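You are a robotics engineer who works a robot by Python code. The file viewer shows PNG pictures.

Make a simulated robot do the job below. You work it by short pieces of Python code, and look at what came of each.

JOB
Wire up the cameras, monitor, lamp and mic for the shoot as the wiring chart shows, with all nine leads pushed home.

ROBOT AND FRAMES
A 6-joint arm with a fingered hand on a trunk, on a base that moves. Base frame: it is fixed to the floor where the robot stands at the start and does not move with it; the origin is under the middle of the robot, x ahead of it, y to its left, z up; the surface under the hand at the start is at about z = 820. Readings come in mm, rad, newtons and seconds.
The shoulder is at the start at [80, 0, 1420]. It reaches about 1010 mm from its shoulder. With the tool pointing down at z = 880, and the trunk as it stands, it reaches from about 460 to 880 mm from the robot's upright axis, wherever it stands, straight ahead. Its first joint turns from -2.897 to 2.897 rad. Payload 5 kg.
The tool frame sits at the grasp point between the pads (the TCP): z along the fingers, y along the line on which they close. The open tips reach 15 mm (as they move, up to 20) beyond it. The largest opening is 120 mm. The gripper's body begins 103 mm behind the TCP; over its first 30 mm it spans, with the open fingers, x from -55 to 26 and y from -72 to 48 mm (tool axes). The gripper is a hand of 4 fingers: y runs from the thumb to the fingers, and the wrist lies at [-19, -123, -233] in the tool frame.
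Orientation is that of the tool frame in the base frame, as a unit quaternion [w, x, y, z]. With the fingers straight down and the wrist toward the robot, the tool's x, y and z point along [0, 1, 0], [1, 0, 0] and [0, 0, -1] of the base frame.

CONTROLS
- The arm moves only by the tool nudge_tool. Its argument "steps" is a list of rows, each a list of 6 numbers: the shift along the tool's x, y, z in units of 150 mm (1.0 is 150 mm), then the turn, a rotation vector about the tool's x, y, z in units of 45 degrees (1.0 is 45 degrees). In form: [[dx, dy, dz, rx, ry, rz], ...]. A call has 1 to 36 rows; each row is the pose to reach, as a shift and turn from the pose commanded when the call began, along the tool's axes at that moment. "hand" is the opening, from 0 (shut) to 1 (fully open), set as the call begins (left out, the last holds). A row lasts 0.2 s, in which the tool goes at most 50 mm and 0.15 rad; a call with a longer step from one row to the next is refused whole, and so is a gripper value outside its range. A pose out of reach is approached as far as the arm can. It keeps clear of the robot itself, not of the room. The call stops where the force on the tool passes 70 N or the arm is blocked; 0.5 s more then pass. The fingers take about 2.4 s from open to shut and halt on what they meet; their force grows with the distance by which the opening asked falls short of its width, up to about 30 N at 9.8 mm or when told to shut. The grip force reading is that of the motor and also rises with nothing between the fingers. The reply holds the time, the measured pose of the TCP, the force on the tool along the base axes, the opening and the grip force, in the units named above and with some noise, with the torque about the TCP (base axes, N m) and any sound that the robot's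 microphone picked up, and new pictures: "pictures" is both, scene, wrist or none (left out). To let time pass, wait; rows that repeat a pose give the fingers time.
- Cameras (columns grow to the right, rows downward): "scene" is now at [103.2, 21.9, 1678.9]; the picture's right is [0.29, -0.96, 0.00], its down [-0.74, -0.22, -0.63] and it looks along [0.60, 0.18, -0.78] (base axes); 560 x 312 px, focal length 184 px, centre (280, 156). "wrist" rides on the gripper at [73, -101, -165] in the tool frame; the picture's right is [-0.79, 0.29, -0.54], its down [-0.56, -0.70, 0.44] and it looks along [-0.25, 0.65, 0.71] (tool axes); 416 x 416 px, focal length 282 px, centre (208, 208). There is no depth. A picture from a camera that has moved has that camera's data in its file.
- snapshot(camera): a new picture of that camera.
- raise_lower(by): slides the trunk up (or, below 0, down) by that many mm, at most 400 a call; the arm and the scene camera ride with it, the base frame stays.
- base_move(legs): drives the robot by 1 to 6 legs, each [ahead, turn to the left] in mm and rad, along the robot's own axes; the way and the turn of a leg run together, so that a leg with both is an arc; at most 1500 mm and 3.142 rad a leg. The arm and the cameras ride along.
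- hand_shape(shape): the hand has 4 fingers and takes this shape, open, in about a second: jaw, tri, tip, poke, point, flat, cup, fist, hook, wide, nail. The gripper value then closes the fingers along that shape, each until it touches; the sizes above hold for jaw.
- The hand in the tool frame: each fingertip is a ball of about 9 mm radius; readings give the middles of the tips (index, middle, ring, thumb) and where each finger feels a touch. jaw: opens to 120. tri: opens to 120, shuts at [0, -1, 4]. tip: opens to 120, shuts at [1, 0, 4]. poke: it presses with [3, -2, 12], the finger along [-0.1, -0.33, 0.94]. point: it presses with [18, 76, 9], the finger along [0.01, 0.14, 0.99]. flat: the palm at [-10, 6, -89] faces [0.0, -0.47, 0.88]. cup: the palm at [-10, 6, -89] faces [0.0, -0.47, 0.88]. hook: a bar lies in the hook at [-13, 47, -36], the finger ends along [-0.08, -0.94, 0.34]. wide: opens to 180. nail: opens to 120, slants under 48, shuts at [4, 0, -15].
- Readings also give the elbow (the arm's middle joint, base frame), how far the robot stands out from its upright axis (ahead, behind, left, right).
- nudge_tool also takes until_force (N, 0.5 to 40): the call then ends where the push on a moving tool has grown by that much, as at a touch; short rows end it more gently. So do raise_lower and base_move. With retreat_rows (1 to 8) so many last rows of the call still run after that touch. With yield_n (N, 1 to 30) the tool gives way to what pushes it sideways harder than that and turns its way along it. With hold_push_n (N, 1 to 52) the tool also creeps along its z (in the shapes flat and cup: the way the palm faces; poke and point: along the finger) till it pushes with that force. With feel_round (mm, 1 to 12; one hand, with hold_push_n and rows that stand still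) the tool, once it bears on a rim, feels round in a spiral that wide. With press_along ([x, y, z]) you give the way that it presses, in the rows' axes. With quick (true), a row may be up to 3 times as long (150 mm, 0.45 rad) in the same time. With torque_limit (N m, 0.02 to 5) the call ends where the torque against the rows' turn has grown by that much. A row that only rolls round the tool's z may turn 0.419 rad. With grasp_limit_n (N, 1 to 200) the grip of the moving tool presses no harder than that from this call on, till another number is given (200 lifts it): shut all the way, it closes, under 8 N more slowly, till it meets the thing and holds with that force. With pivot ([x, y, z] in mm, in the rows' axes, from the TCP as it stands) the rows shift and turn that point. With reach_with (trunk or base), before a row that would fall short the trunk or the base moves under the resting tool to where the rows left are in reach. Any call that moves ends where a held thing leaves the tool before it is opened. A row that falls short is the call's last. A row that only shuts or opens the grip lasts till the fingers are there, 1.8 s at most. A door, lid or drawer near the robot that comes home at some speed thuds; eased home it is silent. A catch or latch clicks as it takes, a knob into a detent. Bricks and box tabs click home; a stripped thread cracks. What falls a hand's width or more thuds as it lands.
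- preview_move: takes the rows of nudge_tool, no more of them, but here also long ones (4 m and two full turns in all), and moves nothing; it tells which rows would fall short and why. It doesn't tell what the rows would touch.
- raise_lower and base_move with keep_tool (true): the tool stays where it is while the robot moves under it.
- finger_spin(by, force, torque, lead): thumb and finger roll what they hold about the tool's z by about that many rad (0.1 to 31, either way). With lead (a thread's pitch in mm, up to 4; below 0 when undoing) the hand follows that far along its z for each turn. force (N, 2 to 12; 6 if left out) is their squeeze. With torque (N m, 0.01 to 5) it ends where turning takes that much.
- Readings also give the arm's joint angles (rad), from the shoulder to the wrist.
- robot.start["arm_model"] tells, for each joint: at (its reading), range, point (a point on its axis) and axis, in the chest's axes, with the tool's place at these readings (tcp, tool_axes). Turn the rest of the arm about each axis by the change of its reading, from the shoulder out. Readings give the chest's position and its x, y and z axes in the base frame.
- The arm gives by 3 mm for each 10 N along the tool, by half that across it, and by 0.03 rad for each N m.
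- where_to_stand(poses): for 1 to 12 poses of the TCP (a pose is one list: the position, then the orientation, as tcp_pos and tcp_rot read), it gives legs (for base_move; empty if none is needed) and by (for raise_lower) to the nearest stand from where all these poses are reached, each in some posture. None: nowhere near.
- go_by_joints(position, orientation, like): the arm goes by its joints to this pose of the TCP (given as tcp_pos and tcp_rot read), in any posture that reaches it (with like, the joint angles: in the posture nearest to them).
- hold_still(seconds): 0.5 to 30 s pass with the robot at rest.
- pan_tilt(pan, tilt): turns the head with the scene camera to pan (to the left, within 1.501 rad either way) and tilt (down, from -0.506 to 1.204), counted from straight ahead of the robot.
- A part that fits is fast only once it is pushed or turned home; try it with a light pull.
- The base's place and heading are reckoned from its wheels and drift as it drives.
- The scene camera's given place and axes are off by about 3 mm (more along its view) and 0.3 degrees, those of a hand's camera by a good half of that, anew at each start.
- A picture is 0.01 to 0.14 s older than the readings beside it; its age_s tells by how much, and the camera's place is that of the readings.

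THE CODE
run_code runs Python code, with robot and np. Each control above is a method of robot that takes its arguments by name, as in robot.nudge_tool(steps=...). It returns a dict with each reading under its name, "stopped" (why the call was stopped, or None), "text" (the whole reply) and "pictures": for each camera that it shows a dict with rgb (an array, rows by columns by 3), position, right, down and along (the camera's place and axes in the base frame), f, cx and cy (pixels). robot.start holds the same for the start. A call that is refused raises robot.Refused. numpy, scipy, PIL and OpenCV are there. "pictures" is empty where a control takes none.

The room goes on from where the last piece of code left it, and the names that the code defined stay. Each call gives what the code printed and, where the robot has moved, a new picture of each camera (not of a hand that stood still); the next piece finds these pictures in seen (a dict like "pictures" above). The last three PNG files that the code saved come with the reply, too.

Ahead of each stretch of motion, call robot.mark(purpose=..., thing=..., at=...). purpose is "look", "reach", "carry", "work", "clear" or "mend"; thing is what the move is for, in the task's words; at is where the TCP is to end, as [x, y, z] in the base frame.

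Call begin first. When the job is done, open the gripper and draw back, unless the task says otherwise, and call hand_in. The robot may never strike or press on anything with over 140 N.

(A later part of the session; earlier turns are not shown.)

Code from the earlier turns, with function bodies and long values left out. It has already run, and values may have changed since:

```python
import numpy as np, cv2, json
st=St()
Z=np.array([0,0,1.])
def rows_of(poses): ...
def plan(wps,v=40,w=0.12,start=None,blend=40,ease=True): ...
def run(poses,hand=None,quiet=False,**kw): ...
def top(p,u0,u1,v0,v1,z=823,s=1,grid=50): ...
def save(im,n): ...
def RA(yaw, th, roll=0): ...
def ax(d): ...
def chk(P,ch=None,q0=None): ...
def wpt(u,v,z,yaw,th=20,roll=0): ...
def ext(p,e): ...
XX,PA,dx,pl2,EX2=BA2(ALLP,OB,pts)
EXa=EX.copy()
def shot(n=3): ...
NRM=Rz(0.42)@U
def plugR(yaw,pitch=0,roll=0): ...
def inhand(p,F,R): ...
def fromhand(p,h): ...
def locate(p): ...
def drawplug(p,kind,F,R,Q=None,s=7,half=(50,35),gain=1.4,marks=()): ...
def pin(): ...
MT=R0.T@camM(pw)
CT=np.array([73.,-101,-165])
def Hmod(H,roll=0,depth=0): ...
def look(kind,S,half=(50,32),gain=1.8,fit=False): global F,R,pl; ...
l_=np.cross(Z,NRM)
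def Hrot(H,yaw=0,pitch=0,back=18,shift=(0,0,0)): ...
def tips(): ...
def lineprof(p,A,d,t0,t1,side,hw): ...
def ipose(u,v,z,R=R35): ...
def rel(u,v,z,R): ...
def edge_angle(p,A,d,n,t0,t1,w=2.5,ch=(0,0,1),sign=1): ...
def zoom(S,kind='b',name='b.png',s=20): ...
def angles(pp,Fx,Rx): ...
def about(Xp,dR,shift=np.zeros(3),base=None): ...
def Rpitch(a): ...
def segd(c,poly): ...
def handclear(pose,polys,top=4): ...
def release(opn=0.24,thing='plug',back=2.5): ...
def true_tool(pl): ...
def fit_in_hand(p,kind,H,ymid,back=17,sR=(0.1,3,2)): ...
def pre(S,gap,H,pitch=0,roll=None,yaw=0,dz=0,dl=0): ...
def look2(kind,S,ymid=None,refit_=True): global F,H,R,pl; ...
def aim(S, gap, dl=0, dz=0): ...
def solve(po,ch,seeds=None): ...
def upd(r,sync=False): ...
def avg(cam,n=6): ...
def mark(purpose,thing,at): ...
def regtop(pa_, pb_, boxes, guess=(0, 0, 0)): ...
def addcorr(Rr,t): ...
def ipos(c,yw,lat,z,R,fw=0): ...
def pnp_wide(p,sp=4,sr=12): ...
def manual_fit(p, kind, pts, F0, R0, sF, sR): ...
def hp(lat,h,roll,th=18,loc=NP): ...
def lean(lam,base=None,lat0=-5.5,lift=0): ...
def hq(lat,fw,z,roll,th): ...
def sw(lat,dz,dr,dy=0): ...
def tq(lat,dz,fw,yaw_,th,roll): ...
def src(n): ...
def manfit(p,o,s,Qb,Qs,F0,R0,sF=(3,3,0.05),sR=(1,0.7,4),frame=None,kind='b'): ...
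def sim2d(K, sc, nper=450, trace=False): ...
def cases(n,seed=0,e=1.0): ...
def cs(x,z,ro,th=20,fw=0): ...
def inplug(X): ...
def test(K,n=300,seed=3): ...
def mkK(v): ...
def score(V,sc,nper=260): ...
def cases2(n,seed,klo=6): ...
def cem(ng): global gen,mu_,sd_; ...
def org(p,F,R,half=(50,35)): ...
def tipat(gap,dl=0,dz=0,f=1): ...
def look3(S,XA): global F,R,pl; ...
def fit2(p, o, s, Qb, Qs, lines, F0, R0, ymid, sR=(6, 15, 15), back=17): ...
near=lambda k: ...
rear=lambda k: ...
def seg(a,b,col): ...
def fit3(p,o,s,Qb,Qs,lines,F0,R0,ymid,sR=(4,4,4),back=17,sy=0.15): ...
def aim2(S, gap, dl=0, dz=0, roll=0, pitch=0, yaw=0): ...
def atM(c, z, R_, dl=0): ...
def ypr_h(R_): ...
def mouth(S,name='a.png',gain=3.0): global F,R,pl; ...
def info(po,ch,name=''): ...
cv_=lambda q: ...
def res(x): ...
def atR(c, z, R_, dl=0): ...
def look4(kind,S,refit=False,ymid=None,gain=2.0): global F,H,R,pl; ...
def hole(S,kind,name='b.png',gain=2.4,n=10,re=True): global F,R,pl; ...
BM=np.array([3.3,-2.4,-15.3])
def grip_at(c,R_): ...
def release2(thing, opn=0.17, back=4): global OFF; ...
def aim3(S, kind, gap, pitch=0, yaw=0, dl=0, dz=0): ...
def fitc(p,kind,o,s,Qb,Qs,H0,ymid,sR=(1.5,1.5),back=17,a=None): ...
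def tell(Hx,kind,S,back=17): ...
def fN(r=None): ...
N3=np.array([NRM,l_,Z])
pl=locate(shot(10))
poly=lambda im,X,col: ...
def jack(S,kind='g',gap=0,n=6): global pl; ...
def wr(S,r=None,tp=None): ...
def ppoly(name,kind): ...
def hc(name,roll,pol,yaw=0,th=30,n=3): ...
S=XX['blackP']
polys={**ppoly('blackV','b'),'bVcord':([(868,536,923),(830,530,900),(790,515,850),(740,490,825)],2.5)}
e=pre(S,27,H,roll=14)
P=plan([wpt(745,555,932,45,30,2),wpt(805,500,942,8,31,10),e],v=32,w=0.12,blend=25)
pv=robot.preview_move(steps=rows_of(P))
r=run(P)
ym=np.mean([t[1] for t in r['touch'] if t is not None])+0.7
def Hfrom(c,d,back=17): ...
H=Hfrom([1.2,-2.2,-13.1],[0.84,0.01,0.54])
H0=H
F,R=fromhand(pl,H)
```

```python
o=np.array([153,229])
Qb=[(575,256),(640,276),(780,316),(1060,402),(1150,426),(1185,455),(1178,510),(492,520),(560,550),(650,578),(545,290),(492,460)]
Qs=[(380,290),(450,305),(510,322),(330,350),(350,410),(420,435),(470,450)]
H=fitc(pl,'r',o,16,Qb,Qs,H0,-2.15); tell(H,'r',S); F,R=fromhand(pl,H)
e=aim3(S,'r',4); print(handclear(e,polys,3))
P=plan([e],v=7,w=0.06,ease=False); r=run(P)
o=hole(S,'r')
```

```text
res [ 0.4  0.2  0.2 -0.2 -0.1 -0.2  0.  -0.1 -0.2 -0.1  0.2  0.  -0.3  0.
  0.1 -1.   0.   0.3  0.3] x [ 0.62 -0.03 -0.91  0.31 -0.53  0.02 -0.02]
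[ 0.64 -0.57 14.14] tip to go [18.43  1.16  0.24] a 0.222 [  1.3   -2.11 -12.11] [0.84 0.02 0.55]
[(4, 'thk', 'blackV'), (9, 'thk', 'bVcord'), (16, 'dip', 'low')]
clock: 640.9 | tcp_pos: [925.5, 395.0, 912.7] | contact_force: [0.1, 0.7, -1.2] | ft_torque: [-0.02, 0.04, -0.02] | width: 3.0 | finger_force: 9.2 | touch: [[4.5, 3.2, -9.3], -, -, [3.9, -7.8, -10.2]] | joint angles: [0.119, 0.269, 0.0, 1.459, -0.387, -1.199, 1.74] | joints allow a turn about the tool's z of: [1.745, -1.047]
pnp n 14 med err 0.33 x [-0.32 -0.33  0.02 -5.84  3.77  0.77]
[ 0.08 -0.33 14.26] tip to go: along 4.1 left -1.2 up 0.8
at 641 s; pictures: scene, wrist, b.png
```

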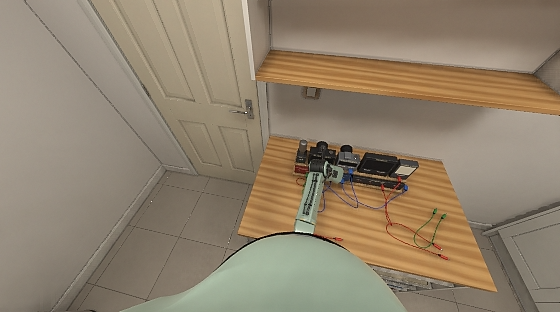

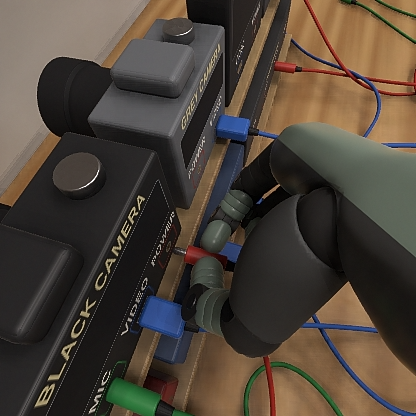

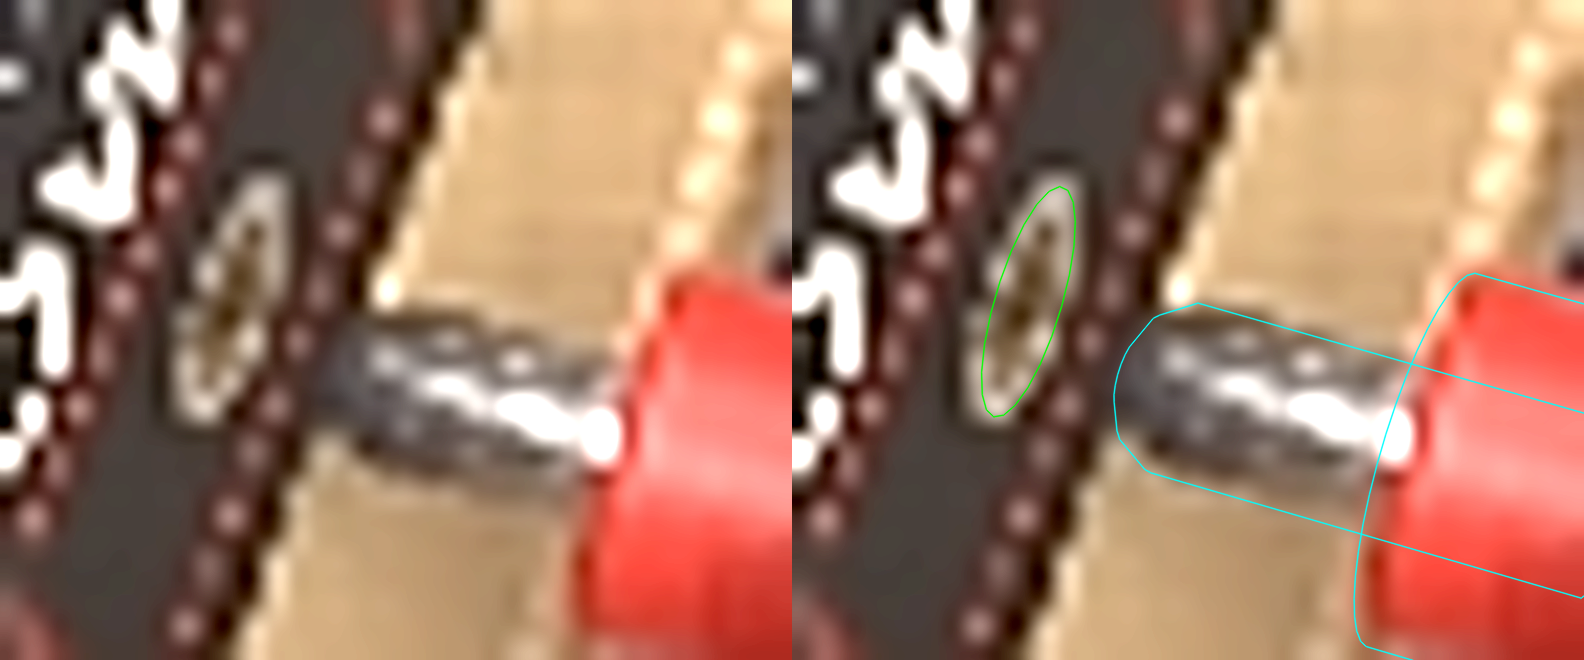

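```python
b0=st.cp-1.1*l_+0.7*Z
mark('work','push the red plug into BLACK CAMERA POWER',b0+14*NRM)
r=run([(b0+d*NRM,st.cR) for d in (1,2.5,4,5.4,6.8,8.2,9.6)],until_force=3); print(fN())
o=hole(S,'r')
```

```text
STOPPED stopped in row 7: the force on the tool changed by as much as was asked; the commanded pose now lies on the row's line, as far along as the tool got
clock: 642.9 | tcp_pos: [930.6, 392.9, 912.0] | contact_force: [-0.7, 0.0, -1.3] | ft_torque: [0.0, -0.02, 0.02] | width: 3.0 | finger_force: 8.6 | touch: [[4.3, 3.6, -9.6], -, -, [3.2, -7.9, -11.8]] | joint angles: [0.12, 0.283, 0.0, 1.44, -0.387, -1.194, 1.74] | joints allow a turn about the tool's z of: [1.745, -1.047] | stopped in row 7: the force on the tool changed by as much as was asked; the commanded pose now lies on the row's line, as far along as the tool got
[-0.7 -0.1 -1.3]
pnp n 12 med err 0.24 x [-0.86 -0.55 -0.11 -2.98  4.21 -1.53]
[ 0.14 -0.25 14.28] tip to go: along -1.2 left 0.6 up -0.1
at 643 s; pictures: scene, wrist, b.png
```

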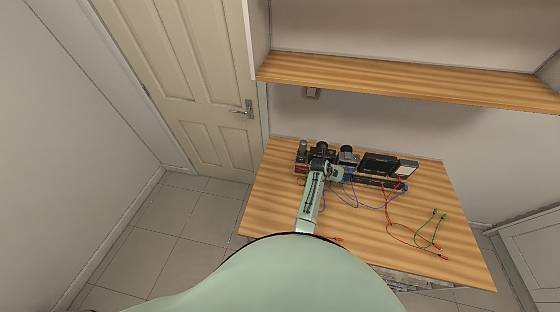

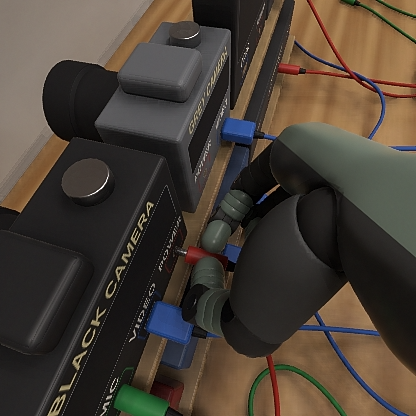

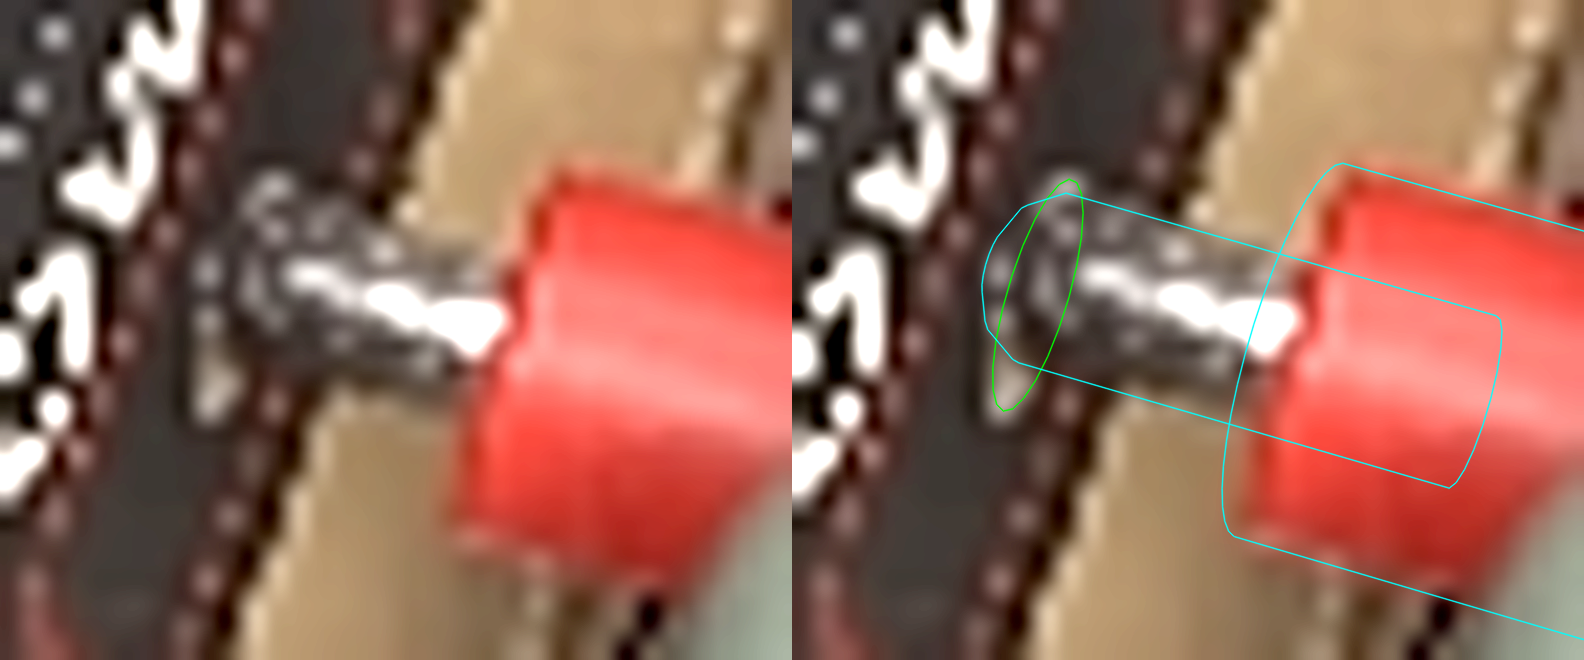

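```python
b0=st.cp+0.6*l_
r=run([(b0+d*NRM,st.cR) for d in (0.3,1.3,2.5,3.7,5,6.2)],until_force=4); print(fN())
o=hole(S,'r')
```

```text
STOPPED stopped in row 6: the force on the tool changed by as much as was asked; the commanded pose now lies on the row's line, as far along as the tool got
clock: 644.7 | tcp_pos: [935.7, 393.3, 913.2] | contact_force: [-0.6, -0.1, -0.3] | ft_torque: [-0.01, -0.01, -0.01] | width: 3.8 | finger_force: 9.1 | touch: [[2.3, 3.3, -8.2], -, -, [1.8, -8.6, -10.0]] | joint angles: [0.119, 0.291, 0.0, 1.428, -0.389, -1.192, 1.742] | joints allow a turn about the tool's z of: [1.745, -1.047] | stopped in row 6: the force on the tool changed by as much as was asked; the commanded pose now lies on the row's line, as far along as the tool got
[-0.6 -0.2 -0.3]
pnp n 12 med err 0.34 x [-0.41 -0.33  0.14 -1.84  1.11  0.79]
[ 0.17 -0.05 14.3 ] tip to go: along -5.0 left 0.3 up -0.1
at 645 s; pictures: scene, wrist, b.png
```

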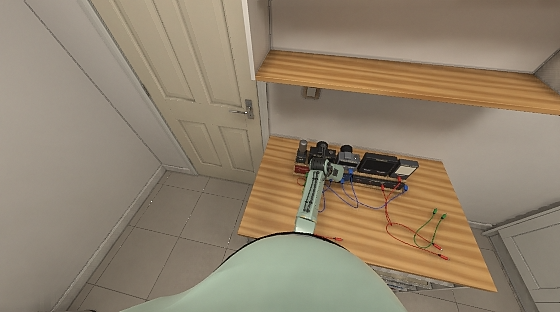

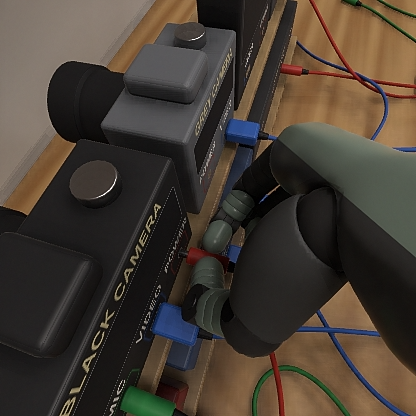

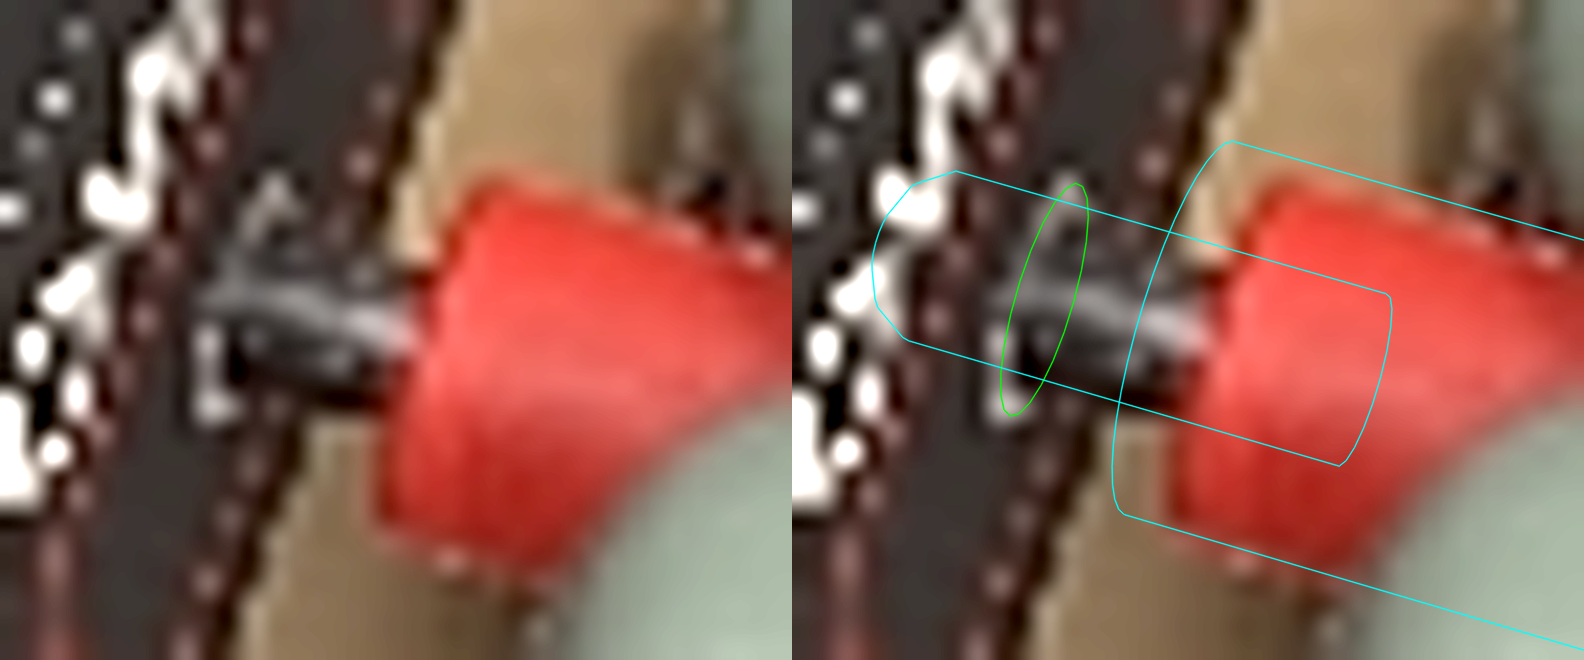

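```python
b0=st.cp+0.2*l_
r=run([(b0,st.cR)]*9,hand=0,grasp_limit_n=200,hold_push_n=16,press_along=ax(NRM)); print(r['fingertips'],fN())
jack(S,'r')
```

```text
clock: 646.6 | tcp_pos: [940.2, 391.6, 912.3] | contact_force: [-15.1, 2.0, -0.2] | mean force: [-11.22, 1.42, -0.99] | ft_torque: [-0.02, -0.1, -0.03] | width: 2.4 | finger_force: 29.9 | touch: [[3.1, 4.3, -6.5], -, -, [3.1, -7.5, -9.3]] | joint angles: [0.117, 0.312, 0.0, 1.393, -0.393, -1.185, 1.749] | joints allow a turn about the tool's z of: [1.745, -1.047]
[[6.3, 9.4, -14.4], [-9.8, -2.0, -69.0], [-33.1, -5.3, -78.1], [0.2, -13.5, -17.2]] [-15.2   0.4  -0.2]
pnp n 11 med err 0.21 x [-0.75 -0.31 -0.   -1.14  2.63  0.03]
touch [[-11.9, -5.5, -5.9], None, None, [-13.6, 5.3, -0.7]] BM [-16.6  -0.9   3. ]
at 647 s; pictures: scene, wrist, a.png
```

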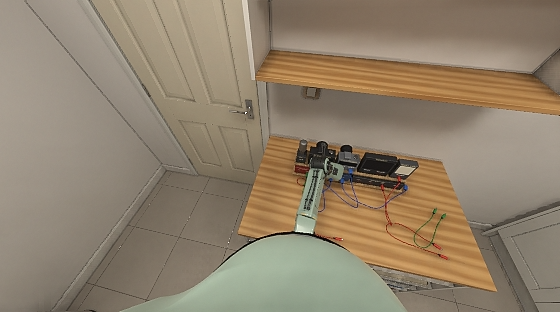

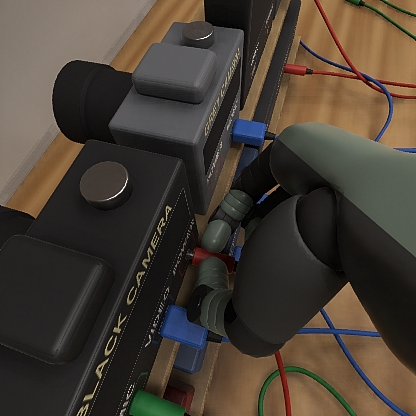

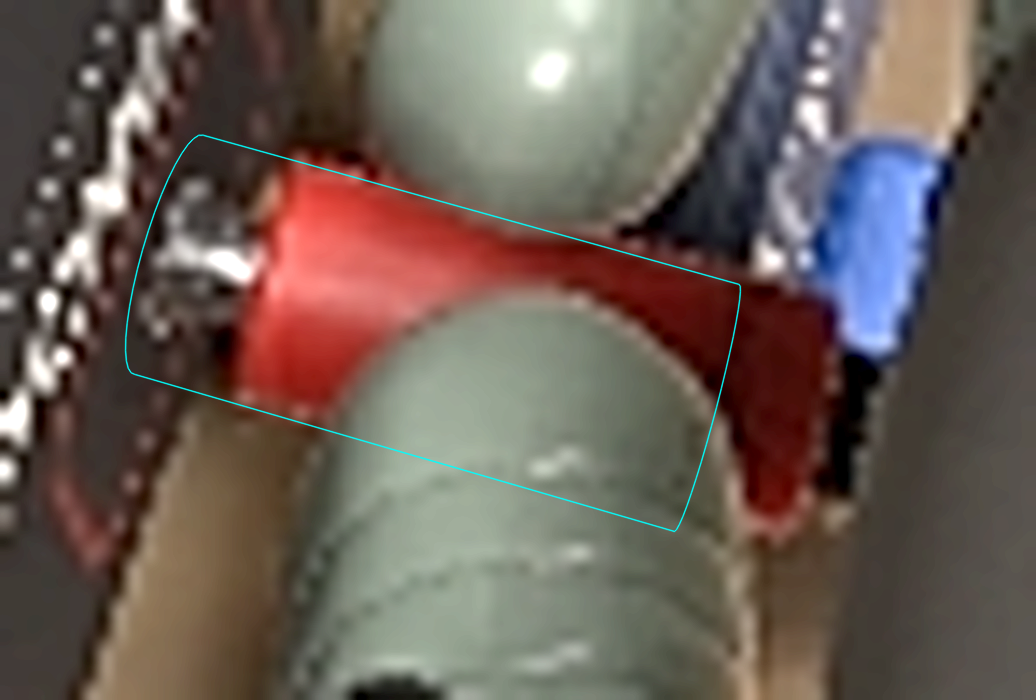

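```python
print(wr(S))
b0=st.cp.copy()
r=run([(b0+a*(0.6*l_+0.5*Z),st.cR) for a in (0.3,0.6,1,1,1,1)],hold_push_n=22,press_along=ax(NRM)); print(r['fingertips'],fN())
jack(S,'r'); print(wr(S))
```

```text
(array([-15.2,   0.4,  -0.2]), array([ -5.,  74., -29.]))
clock: 648.2 | tcp_pos: [944.3, 391.0, 914.5] | contact_force: [-19.4, 3.2, -0.7] | mean force: [-18.75, 2.4, -0.74] | ft_torque: [-0.05, -0.11, -0.02] | width: 2.4 | finger_force: 30.0 | touch: [[2.2, 3.6, -7.9], -, -, [-0.2, -6.7, -10.3]] | joint angles: [0.115, 0.325, 0.0, 1.375, -0.394, -1.183, 1.752] | joints allow a turn about the tool's z of: [1.745, -1.047]
[[5.0, 9.9, -13.5], [-9.8, -2.0, -69.0], [-33.1, -5.3, -78.1], [-1.8, -13.4, -16.9]] [-19.6   1.2  -0.7]
pnp n 11 med err 0.46 x [-1.08 -1.02  0.49 -5.13  1.06  1.16]
touch [[-9.5, -4.7, -4.7], None, None, [-12.9, 5.0, -1.5]] BM [-12.6  -0.6   3.4]
(array([-19.6,   1.2,  -0.7]), array([-25., 102., -18.]))
at 648 s; pictures: scene, wrist, a.png
```

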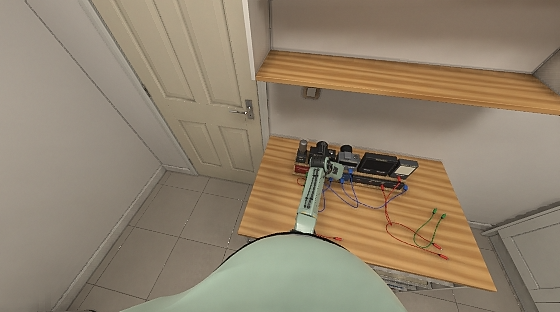

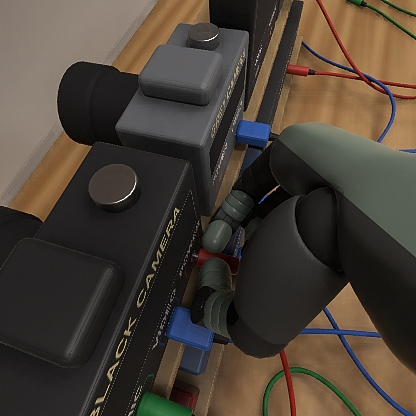

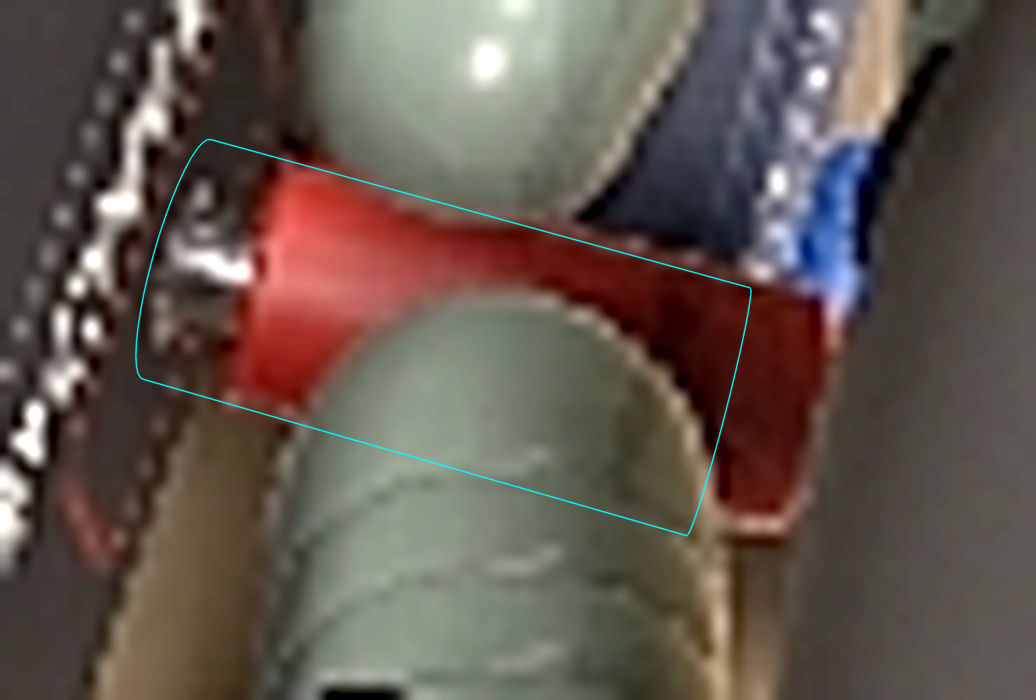

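```python
Rh=RA(0.5,31,17)
mark('mend','red plug in BLACK CAMERA POWER',grip_at(S-23*NRM,Rh)[0])
r=run([(st.cp-4*NRM,st.cR),(st.cp-8*NRM,st.cR),(st.cp-13*NRM,st.cR)],hand=0.125); print(r['fingertips'])
pl=locate(shot(5)); tp,tR=true_tool(pl); print(st.cp-tp,N3@(tp+tR@BM-S),(st.p-tp))
F=S-4*NRM; R=plugR(0.42); save(drawplug(pl,'r',F,R,None,marks=[S],half=(55,40),gain=2.2,s=9),'a.png')
print(handclear((S-23*NRM+0.5*Z-Rh@BM,Rh),polys),handclear((S-16*NRM+0.5*Z-Rh@BM,Rh),polys))
```

```text
clock: 649.3 | tcp_pos: [940.5, 392.1, 916.0] | contact_force: [-0.1, 0.2, 1.5] | ft_torque: [-0.02, -0.01, 0.05] | width: 15.2 | finger_force: 0.1 | joint angles: [0.117, 0.305, 0.0, 1.412, -0.391, -1.192, 1.747] | joints allow a turn about the tool's z of: [1.745, -1.047]
[[3.6, 16.8, -13.7], [-11.5, -3.2, -66.1], [-32.7, -6.0, -76.2], [-1.0, -18.1, -16.8]]
pnp n 13 med err 0.22 x [-1.31 -0.38 -0.04 -2.62  6.6   0.17]
[-6.86 -0.46 -1.16] [-16.68   0.2    6.17] [ 2.27 -0.55  0.34]
[(4, 'thk', 'blackV'), (9, 'dip', 'shelfb'), (11, 'dip', 'low'), (11, 'thk', 'bVcord')] [(4, 'dip', 'shelfb'), (4, 'thk', 'blackV'), (7, 'thk', 'black'), (10, 'dip', 'grey')]
at 649 s; pictures: scene, wrist, a.png
```

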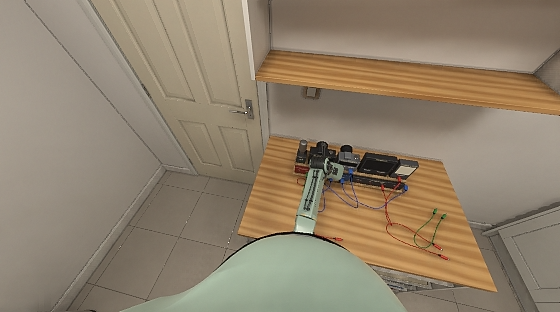

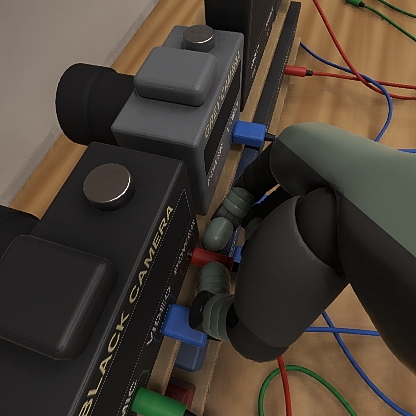

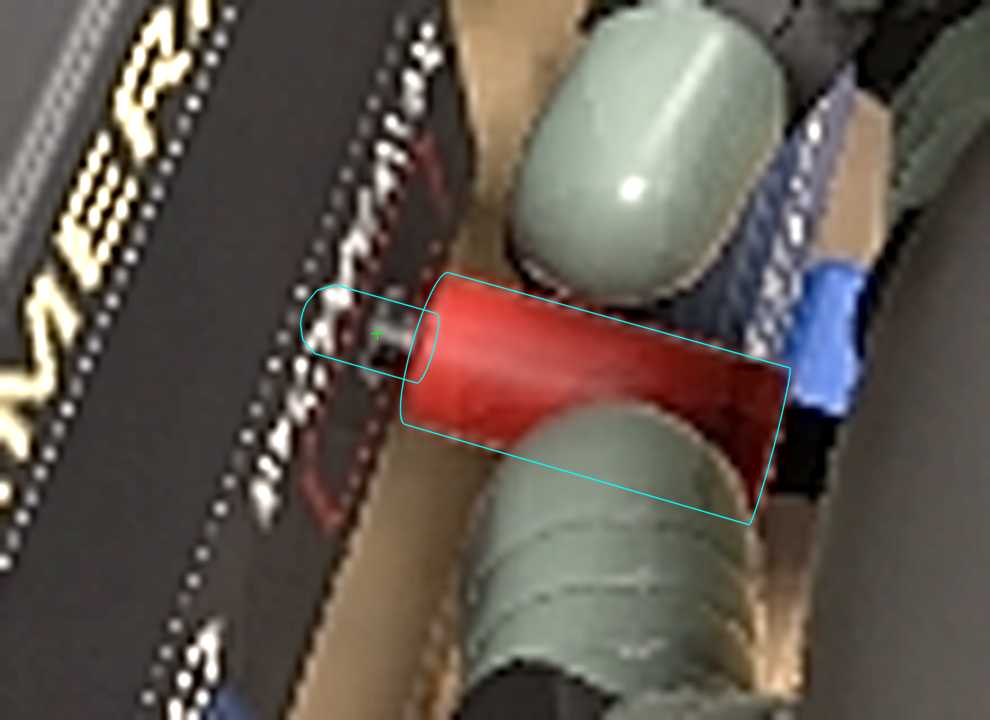

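```python
OFF=st.cp-tp
e=grip_at(S-23*NRM+0.7*Z,Rh); P=plan([e],v=5,w=0.05,ease=False)
r=run(P,until_force=3); print(r.get('touch'),fN())
pl=locate(shot(5)); tp,tR=true_tool(pl); print(st.cp-tp,N3@(tp+tR@BM-S),(st.p-tp))
F=S-4*NRM; R=plugR(0.42); save(drawplug(pl,'r',F,R,None,marks=[S],half=(55,40),gain=2.2,s=9),'a.png')
```

```text
clock: 650.1 | tcp_pos: [933.7, 395.4, 908.9] | contact_force: [0.1, 0.5, -0.4] | ft_torque: [0.02, 0.0, -0.02] | width: 15.8 | finger_force: 0.0 | joint angles: [0.133, 0.309, 0.0, 1.41, -0.344, -1.222, 1.724] | joints allow a turn about the tool's z of: [1.745, -1.047]
None [ 0.   0.5 -0.4]
pnp n 11 med err 0.25 x [ 0.25 -1.36 -0.53 -0.18  0.34  1.69]
[-7.42 -0.19 -0.25] [-22.54  -0.16  -0.24] [ 1.61  1.83 -0.28]
at 650 s; pictures: scene, wrist, a.png
```

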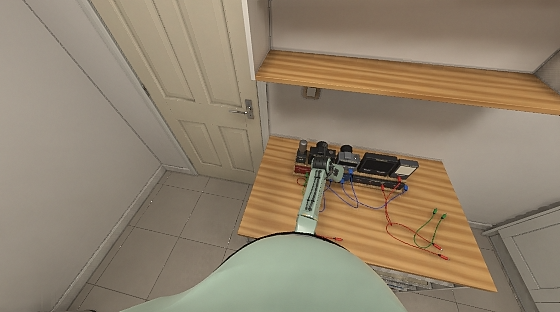

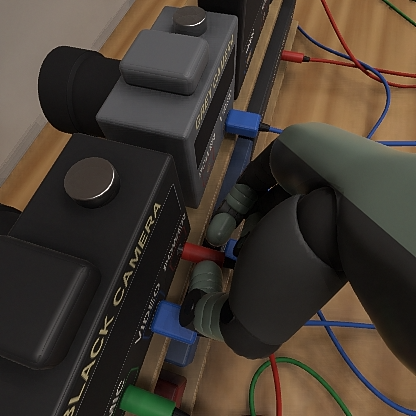

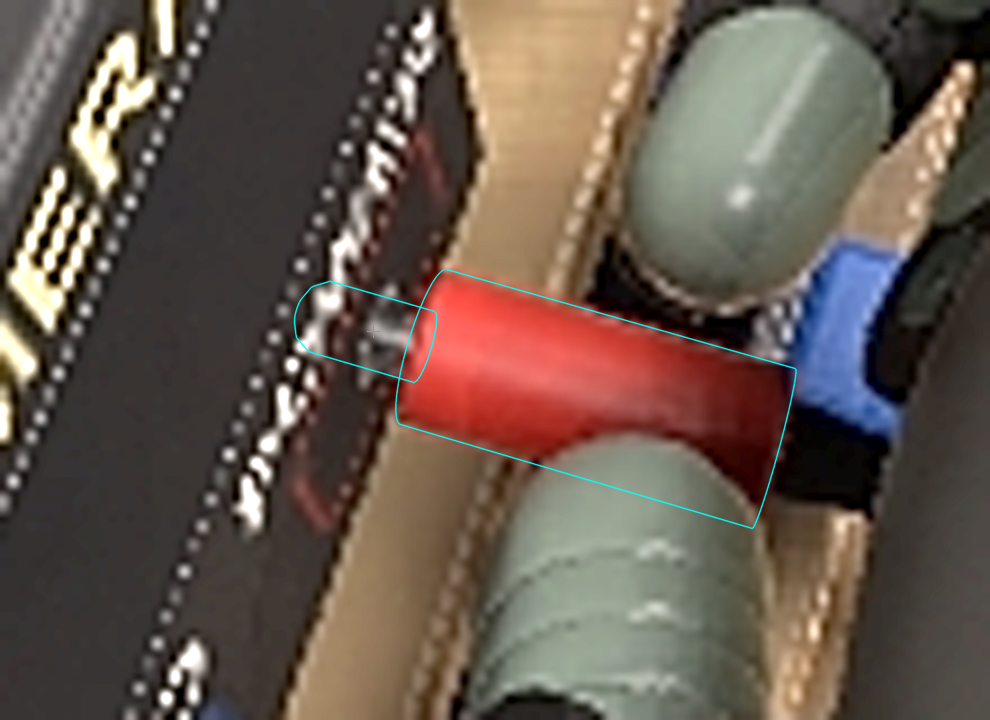

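```python
b0=st.cp+0.3*l_
mark('work','push the red plug into BLACK CAMERA POWER',st.p+5*NRM)
r=run([(b0,st.cR)]*1,hand=0,grasp_limit_n=200); print(r['fingertips'])
r=run([(st.cp,st.cR)]*9,hold_push_n=22,press_along=ax(NRM)); print(r['fingertips'],fN())
jack(S,'r'); print(wr(S))
```

```text
clock: 651.4 | tcp_pos: [933.9, 395.6, 909.2] | contact_force: [-0.2, 0.3, 0.8] | ft_torque: [-0.01, 0.05, -0.01] | width: 5.6 | finger_force: 30.1 | touch: [[4.3, 3.3, -14.2], -, -, [3.5, -7.1, -16.5]] | joint angles: [0.131, 0.309, 0.0, 1.41, -0.346, -1.223, 1.724] | joints allow a turn about the tool's z of: [1.745, -1.047]
[[5.3, 10.3, -14.6], [-11.3, -4.3, -63.2], [-33.2, -7.8, -70.9], [2.7, -14.0, -17.4]]
clock: 653.4 | tcp_pos: [939.6, 393.2, 908.6] | contact_force: [-20.8, 3.2, 3.5] | mean force: [-15.92, 2.85, 2.42] | ft_torque: [0.02, -0.19, -0.09] | width: 6.0 | finger_force: 29.7 | touch: [[4.0, 4.7, -14.3], -, -, [1.0, -7.2, -14.5]] | joint angles: [0.131, 0.33, 0.0, 1.374, -0.347, -1.215, 1.733] | joints allow a turn about the tool's z of: [1.745, -1.047]
[[4.8, 9.9, -16.5], [-10.5, -2.3, -69.3], [-33.2, -5.3, -78.4], [-0.9, -13.4, -18.6]] [-21.    1.    3.5]
pnp n 11 med err 0.29 x [-0.88 -0.79  0.09 -6.82  2.45  0.04]
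touch [[-16.8, -7.6, -3.1], None, None, [-19.5, 4.2, -1.1]] BM [-17.9  -0.9  -0.6]
(array([-21. ,   1. ,   3.5]), array([ 59., 194., -86.]))
at 653 s; pictures: scene, wrist, a.png
```

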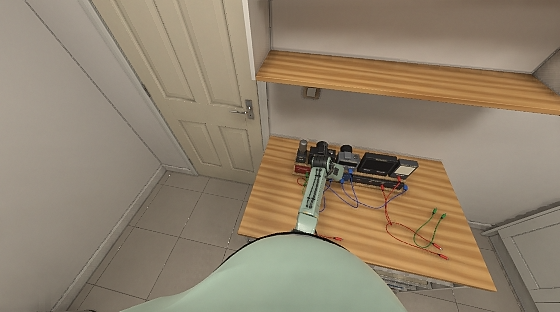

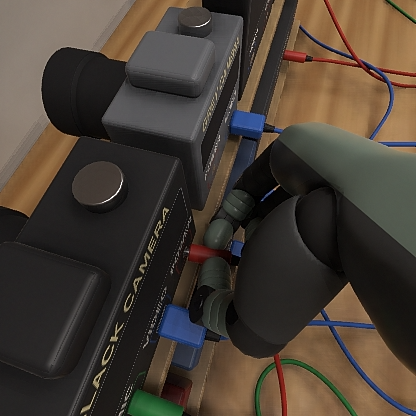

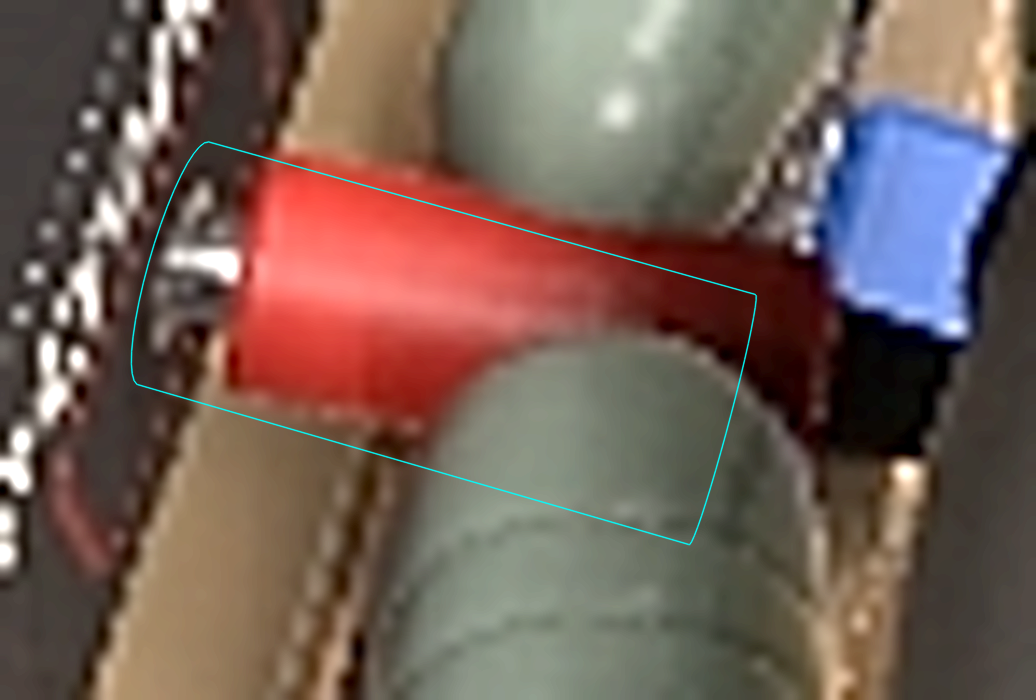

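```python
b0=st.cp.copy()
r=run([(b0+a*(2.8*l_+2.8*Z),st.cR) for a in (0.2,0.4,0.55,0.7,0.85,1,1,1,1)],hold_push_n=22,press_along=ax(NRM)); print(r['fingertips'],fN())
jack(S,'r'); print(wr(S))
```

```text
clock: 655.5 | tcp_pos: [940.3, 392.8, 908.5] | contact_force: [-19.5, -2.1, -0.5] | mean force: [-21.36, -1.89, -0.42] | ft_torque: [0.06, -0.2, -0.11] | width: 5.9 | finger_force: 29.9 | touch: [[4.3, 4.4, -14.0], -, -, [0.2, -6.6, -16.1]] | joint angles: [0.127, 0.333, 0.0, 1.372, -0.351, -1.222, 1.738] | joints allow a turn about the tool's z of: [1.745, -1.047]
[[4.8, 9.9, -16.5], [-10.5, -2.3, -69.3], [-33.2, -5.3, -78.4], [-1.9, -12.8, -18.6]] [-19.2  -4.1  -0.5]
pnp n 11 med err 0.39 x [-0.41 -0.34  0.42 -2.51  0.32  0.45]
touch [[-15.5, -6.6, -2.7], None, None, [-20.0, 4.0, 0.2]] BM [-17.   -0.3  -0.1]
(array([-19.2,  -4.1,  -0.5]), array([ 18.,  87., -17.]))
at 656 s; pictures: scene, wrist, a.png
```

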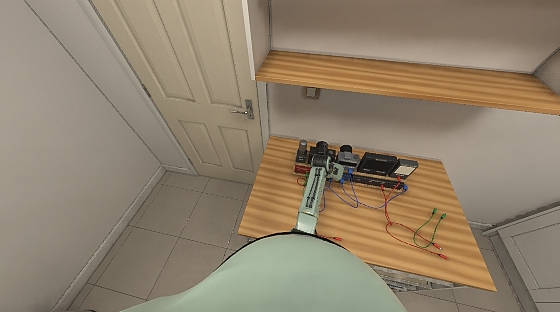

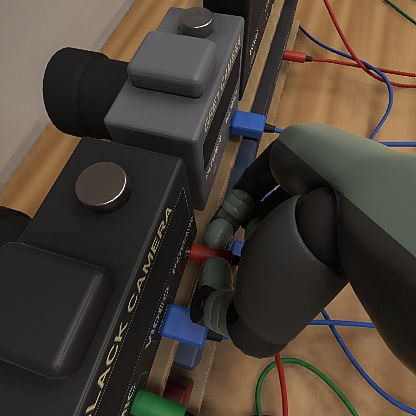

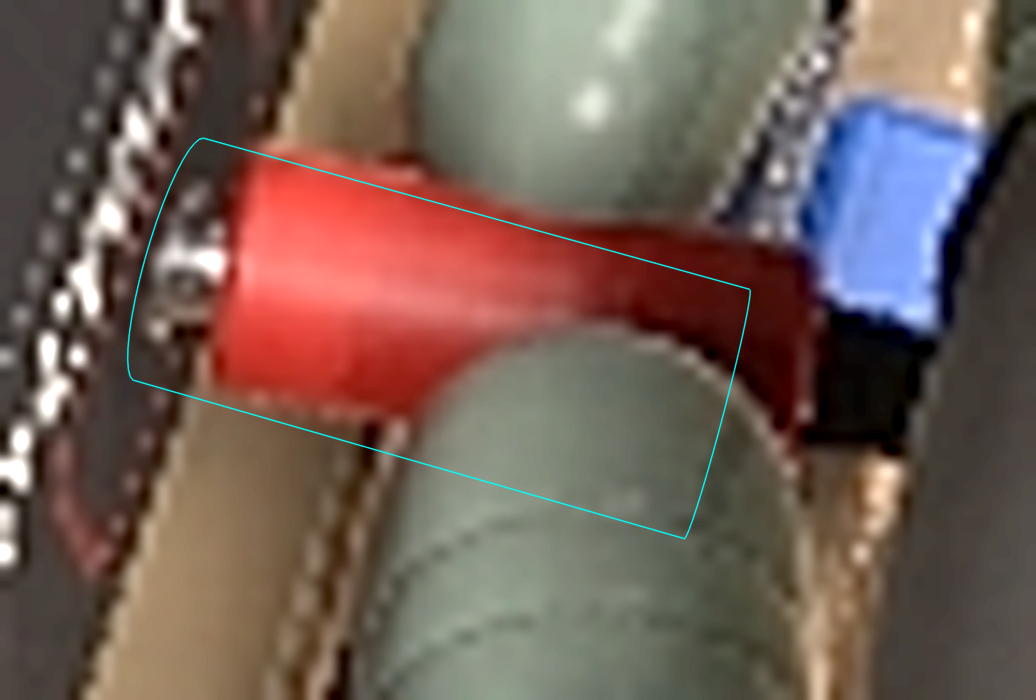

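```python
b0=st.cp.copy()
r=run([(b0+a*(2.0*l_+1.6*Z),st.cR) for a in (0.3,0.6,0.85,1,1,1,1,1)],hold_push_n=26,press_along=ax(NRM)); print(r['fingertips'],fN())
jack(S,'r'); print(wr(S))
```

```text
clock: 657.3 | tcp_pos: [944.5, 393.7, 910.9] | contact_force: [-24.8, -2.6, -2.7] | mean force: [-24.46, -2.61, -1.67] | ft_torque: [0.03, -0.26, -0.21] | width: 6.1 | finger_force: 30.1 | touch: [[4.8, 4.9, -13.7], -, -, [-1.8, -5.5, -17.1]] | joint angles: [0.122, 0.346, 0.0, 1.356, -0.354, -1.223, 1.745] | joints allow a turn about the tool's z of: [1.745, -1.047] | heard: snap
[[5.3, 11.2, -15.3], [-10.5, -2.3, -69.3], [-32.9, -5.3, -77.1], [-2.0, -12.8, -19.3]] [-24.4  -5.1  -2.7]
pnp n 7 med err 0.22 x [-1.46 -0.28 -0.08 -0.44  3.82  0.74]
touch [[-11.0, -5.9, -1.4], None, None, [-18.4, 4.2, 1.2]] BM [-13.1   0.9   1.3]
(array([-24.4,  -5.1,  -2.7]), array([-21.,  45., -83.]))
at 657 s; pictures: scene, wrist, a.png
```

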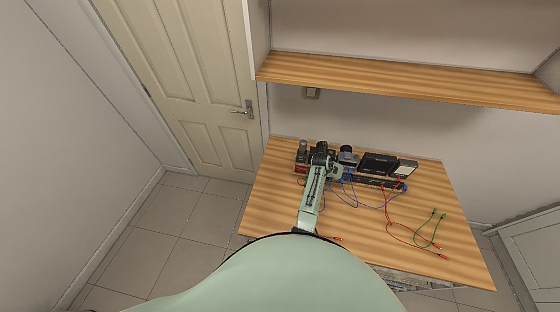

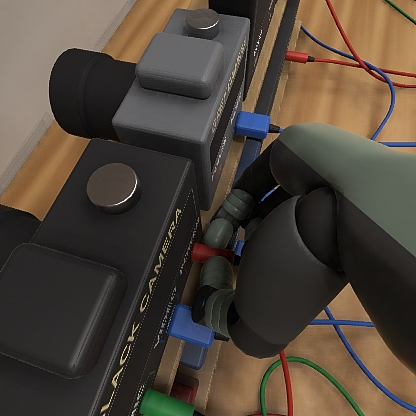

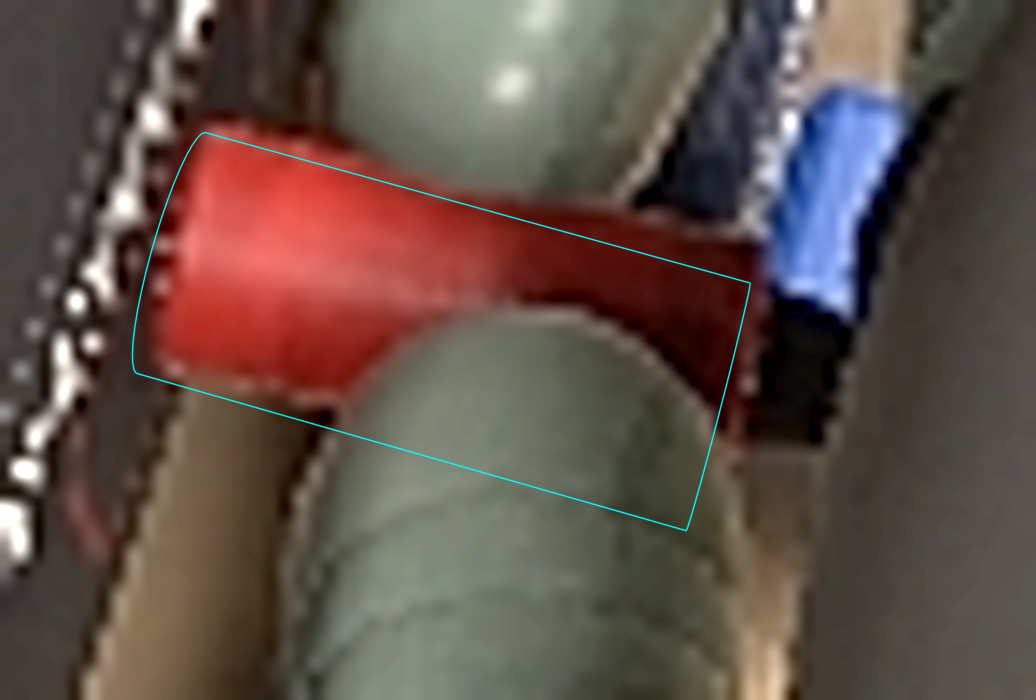

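```python
def release3(thing,opn=0.14,bias=np.zeros(3)):
    # take the push off, open, and draw back and up off the seated plug
    global OFF
    b0=st.cp-bias; mark('clear',thing,st.p-22*NRM+30*Z)
    r=run([(b0+0.5*bias-4*NRM,st.cR),(b0-8*NRM,st.cR),(b0-10*NRM,st.cR),(b0-12*NRM+3*Z,st.cR),(b0-17*NRM+11*Z,st.cR),(b0-25*NRM+22*Z,st.cR),(b0-31*NRM+29*Z,st.cR)],hand=opn,quiet=True)
    tp,tR=true_tool(shot(1)); d=st.cp-(tp+st.p)/2; st.cp=(tp+st.p)/2; OFF=np.zeros(3); print('resync',d.round(1),'force',r['contact_force'],r.get('touch'))
release3('red plug in BLACK CAMERA POWER',bias=3*l_+1.5*Z)
SC=avg('scene',8); save(top(SC,480,1000,150,800,s=2.0),'c.png')
pl=locate(shot(5)); F=S-0.5*NRM; R=plugR(0.42); save(drawplug(pl,'r',F,R,None,marks=[S],half=(55,40),gain=2.2,s=9),'a.png')
```

```text
resync [ 0.5 -0.2  0.2] force [-0.1, 0.5, -0.7] None
pnp n 13 med err 0.3 x [-1.18 -0.24  0.41 -2.17  1.67  1.59]
at 659 s; pictures: scene, wrist, c.png, a.png
```

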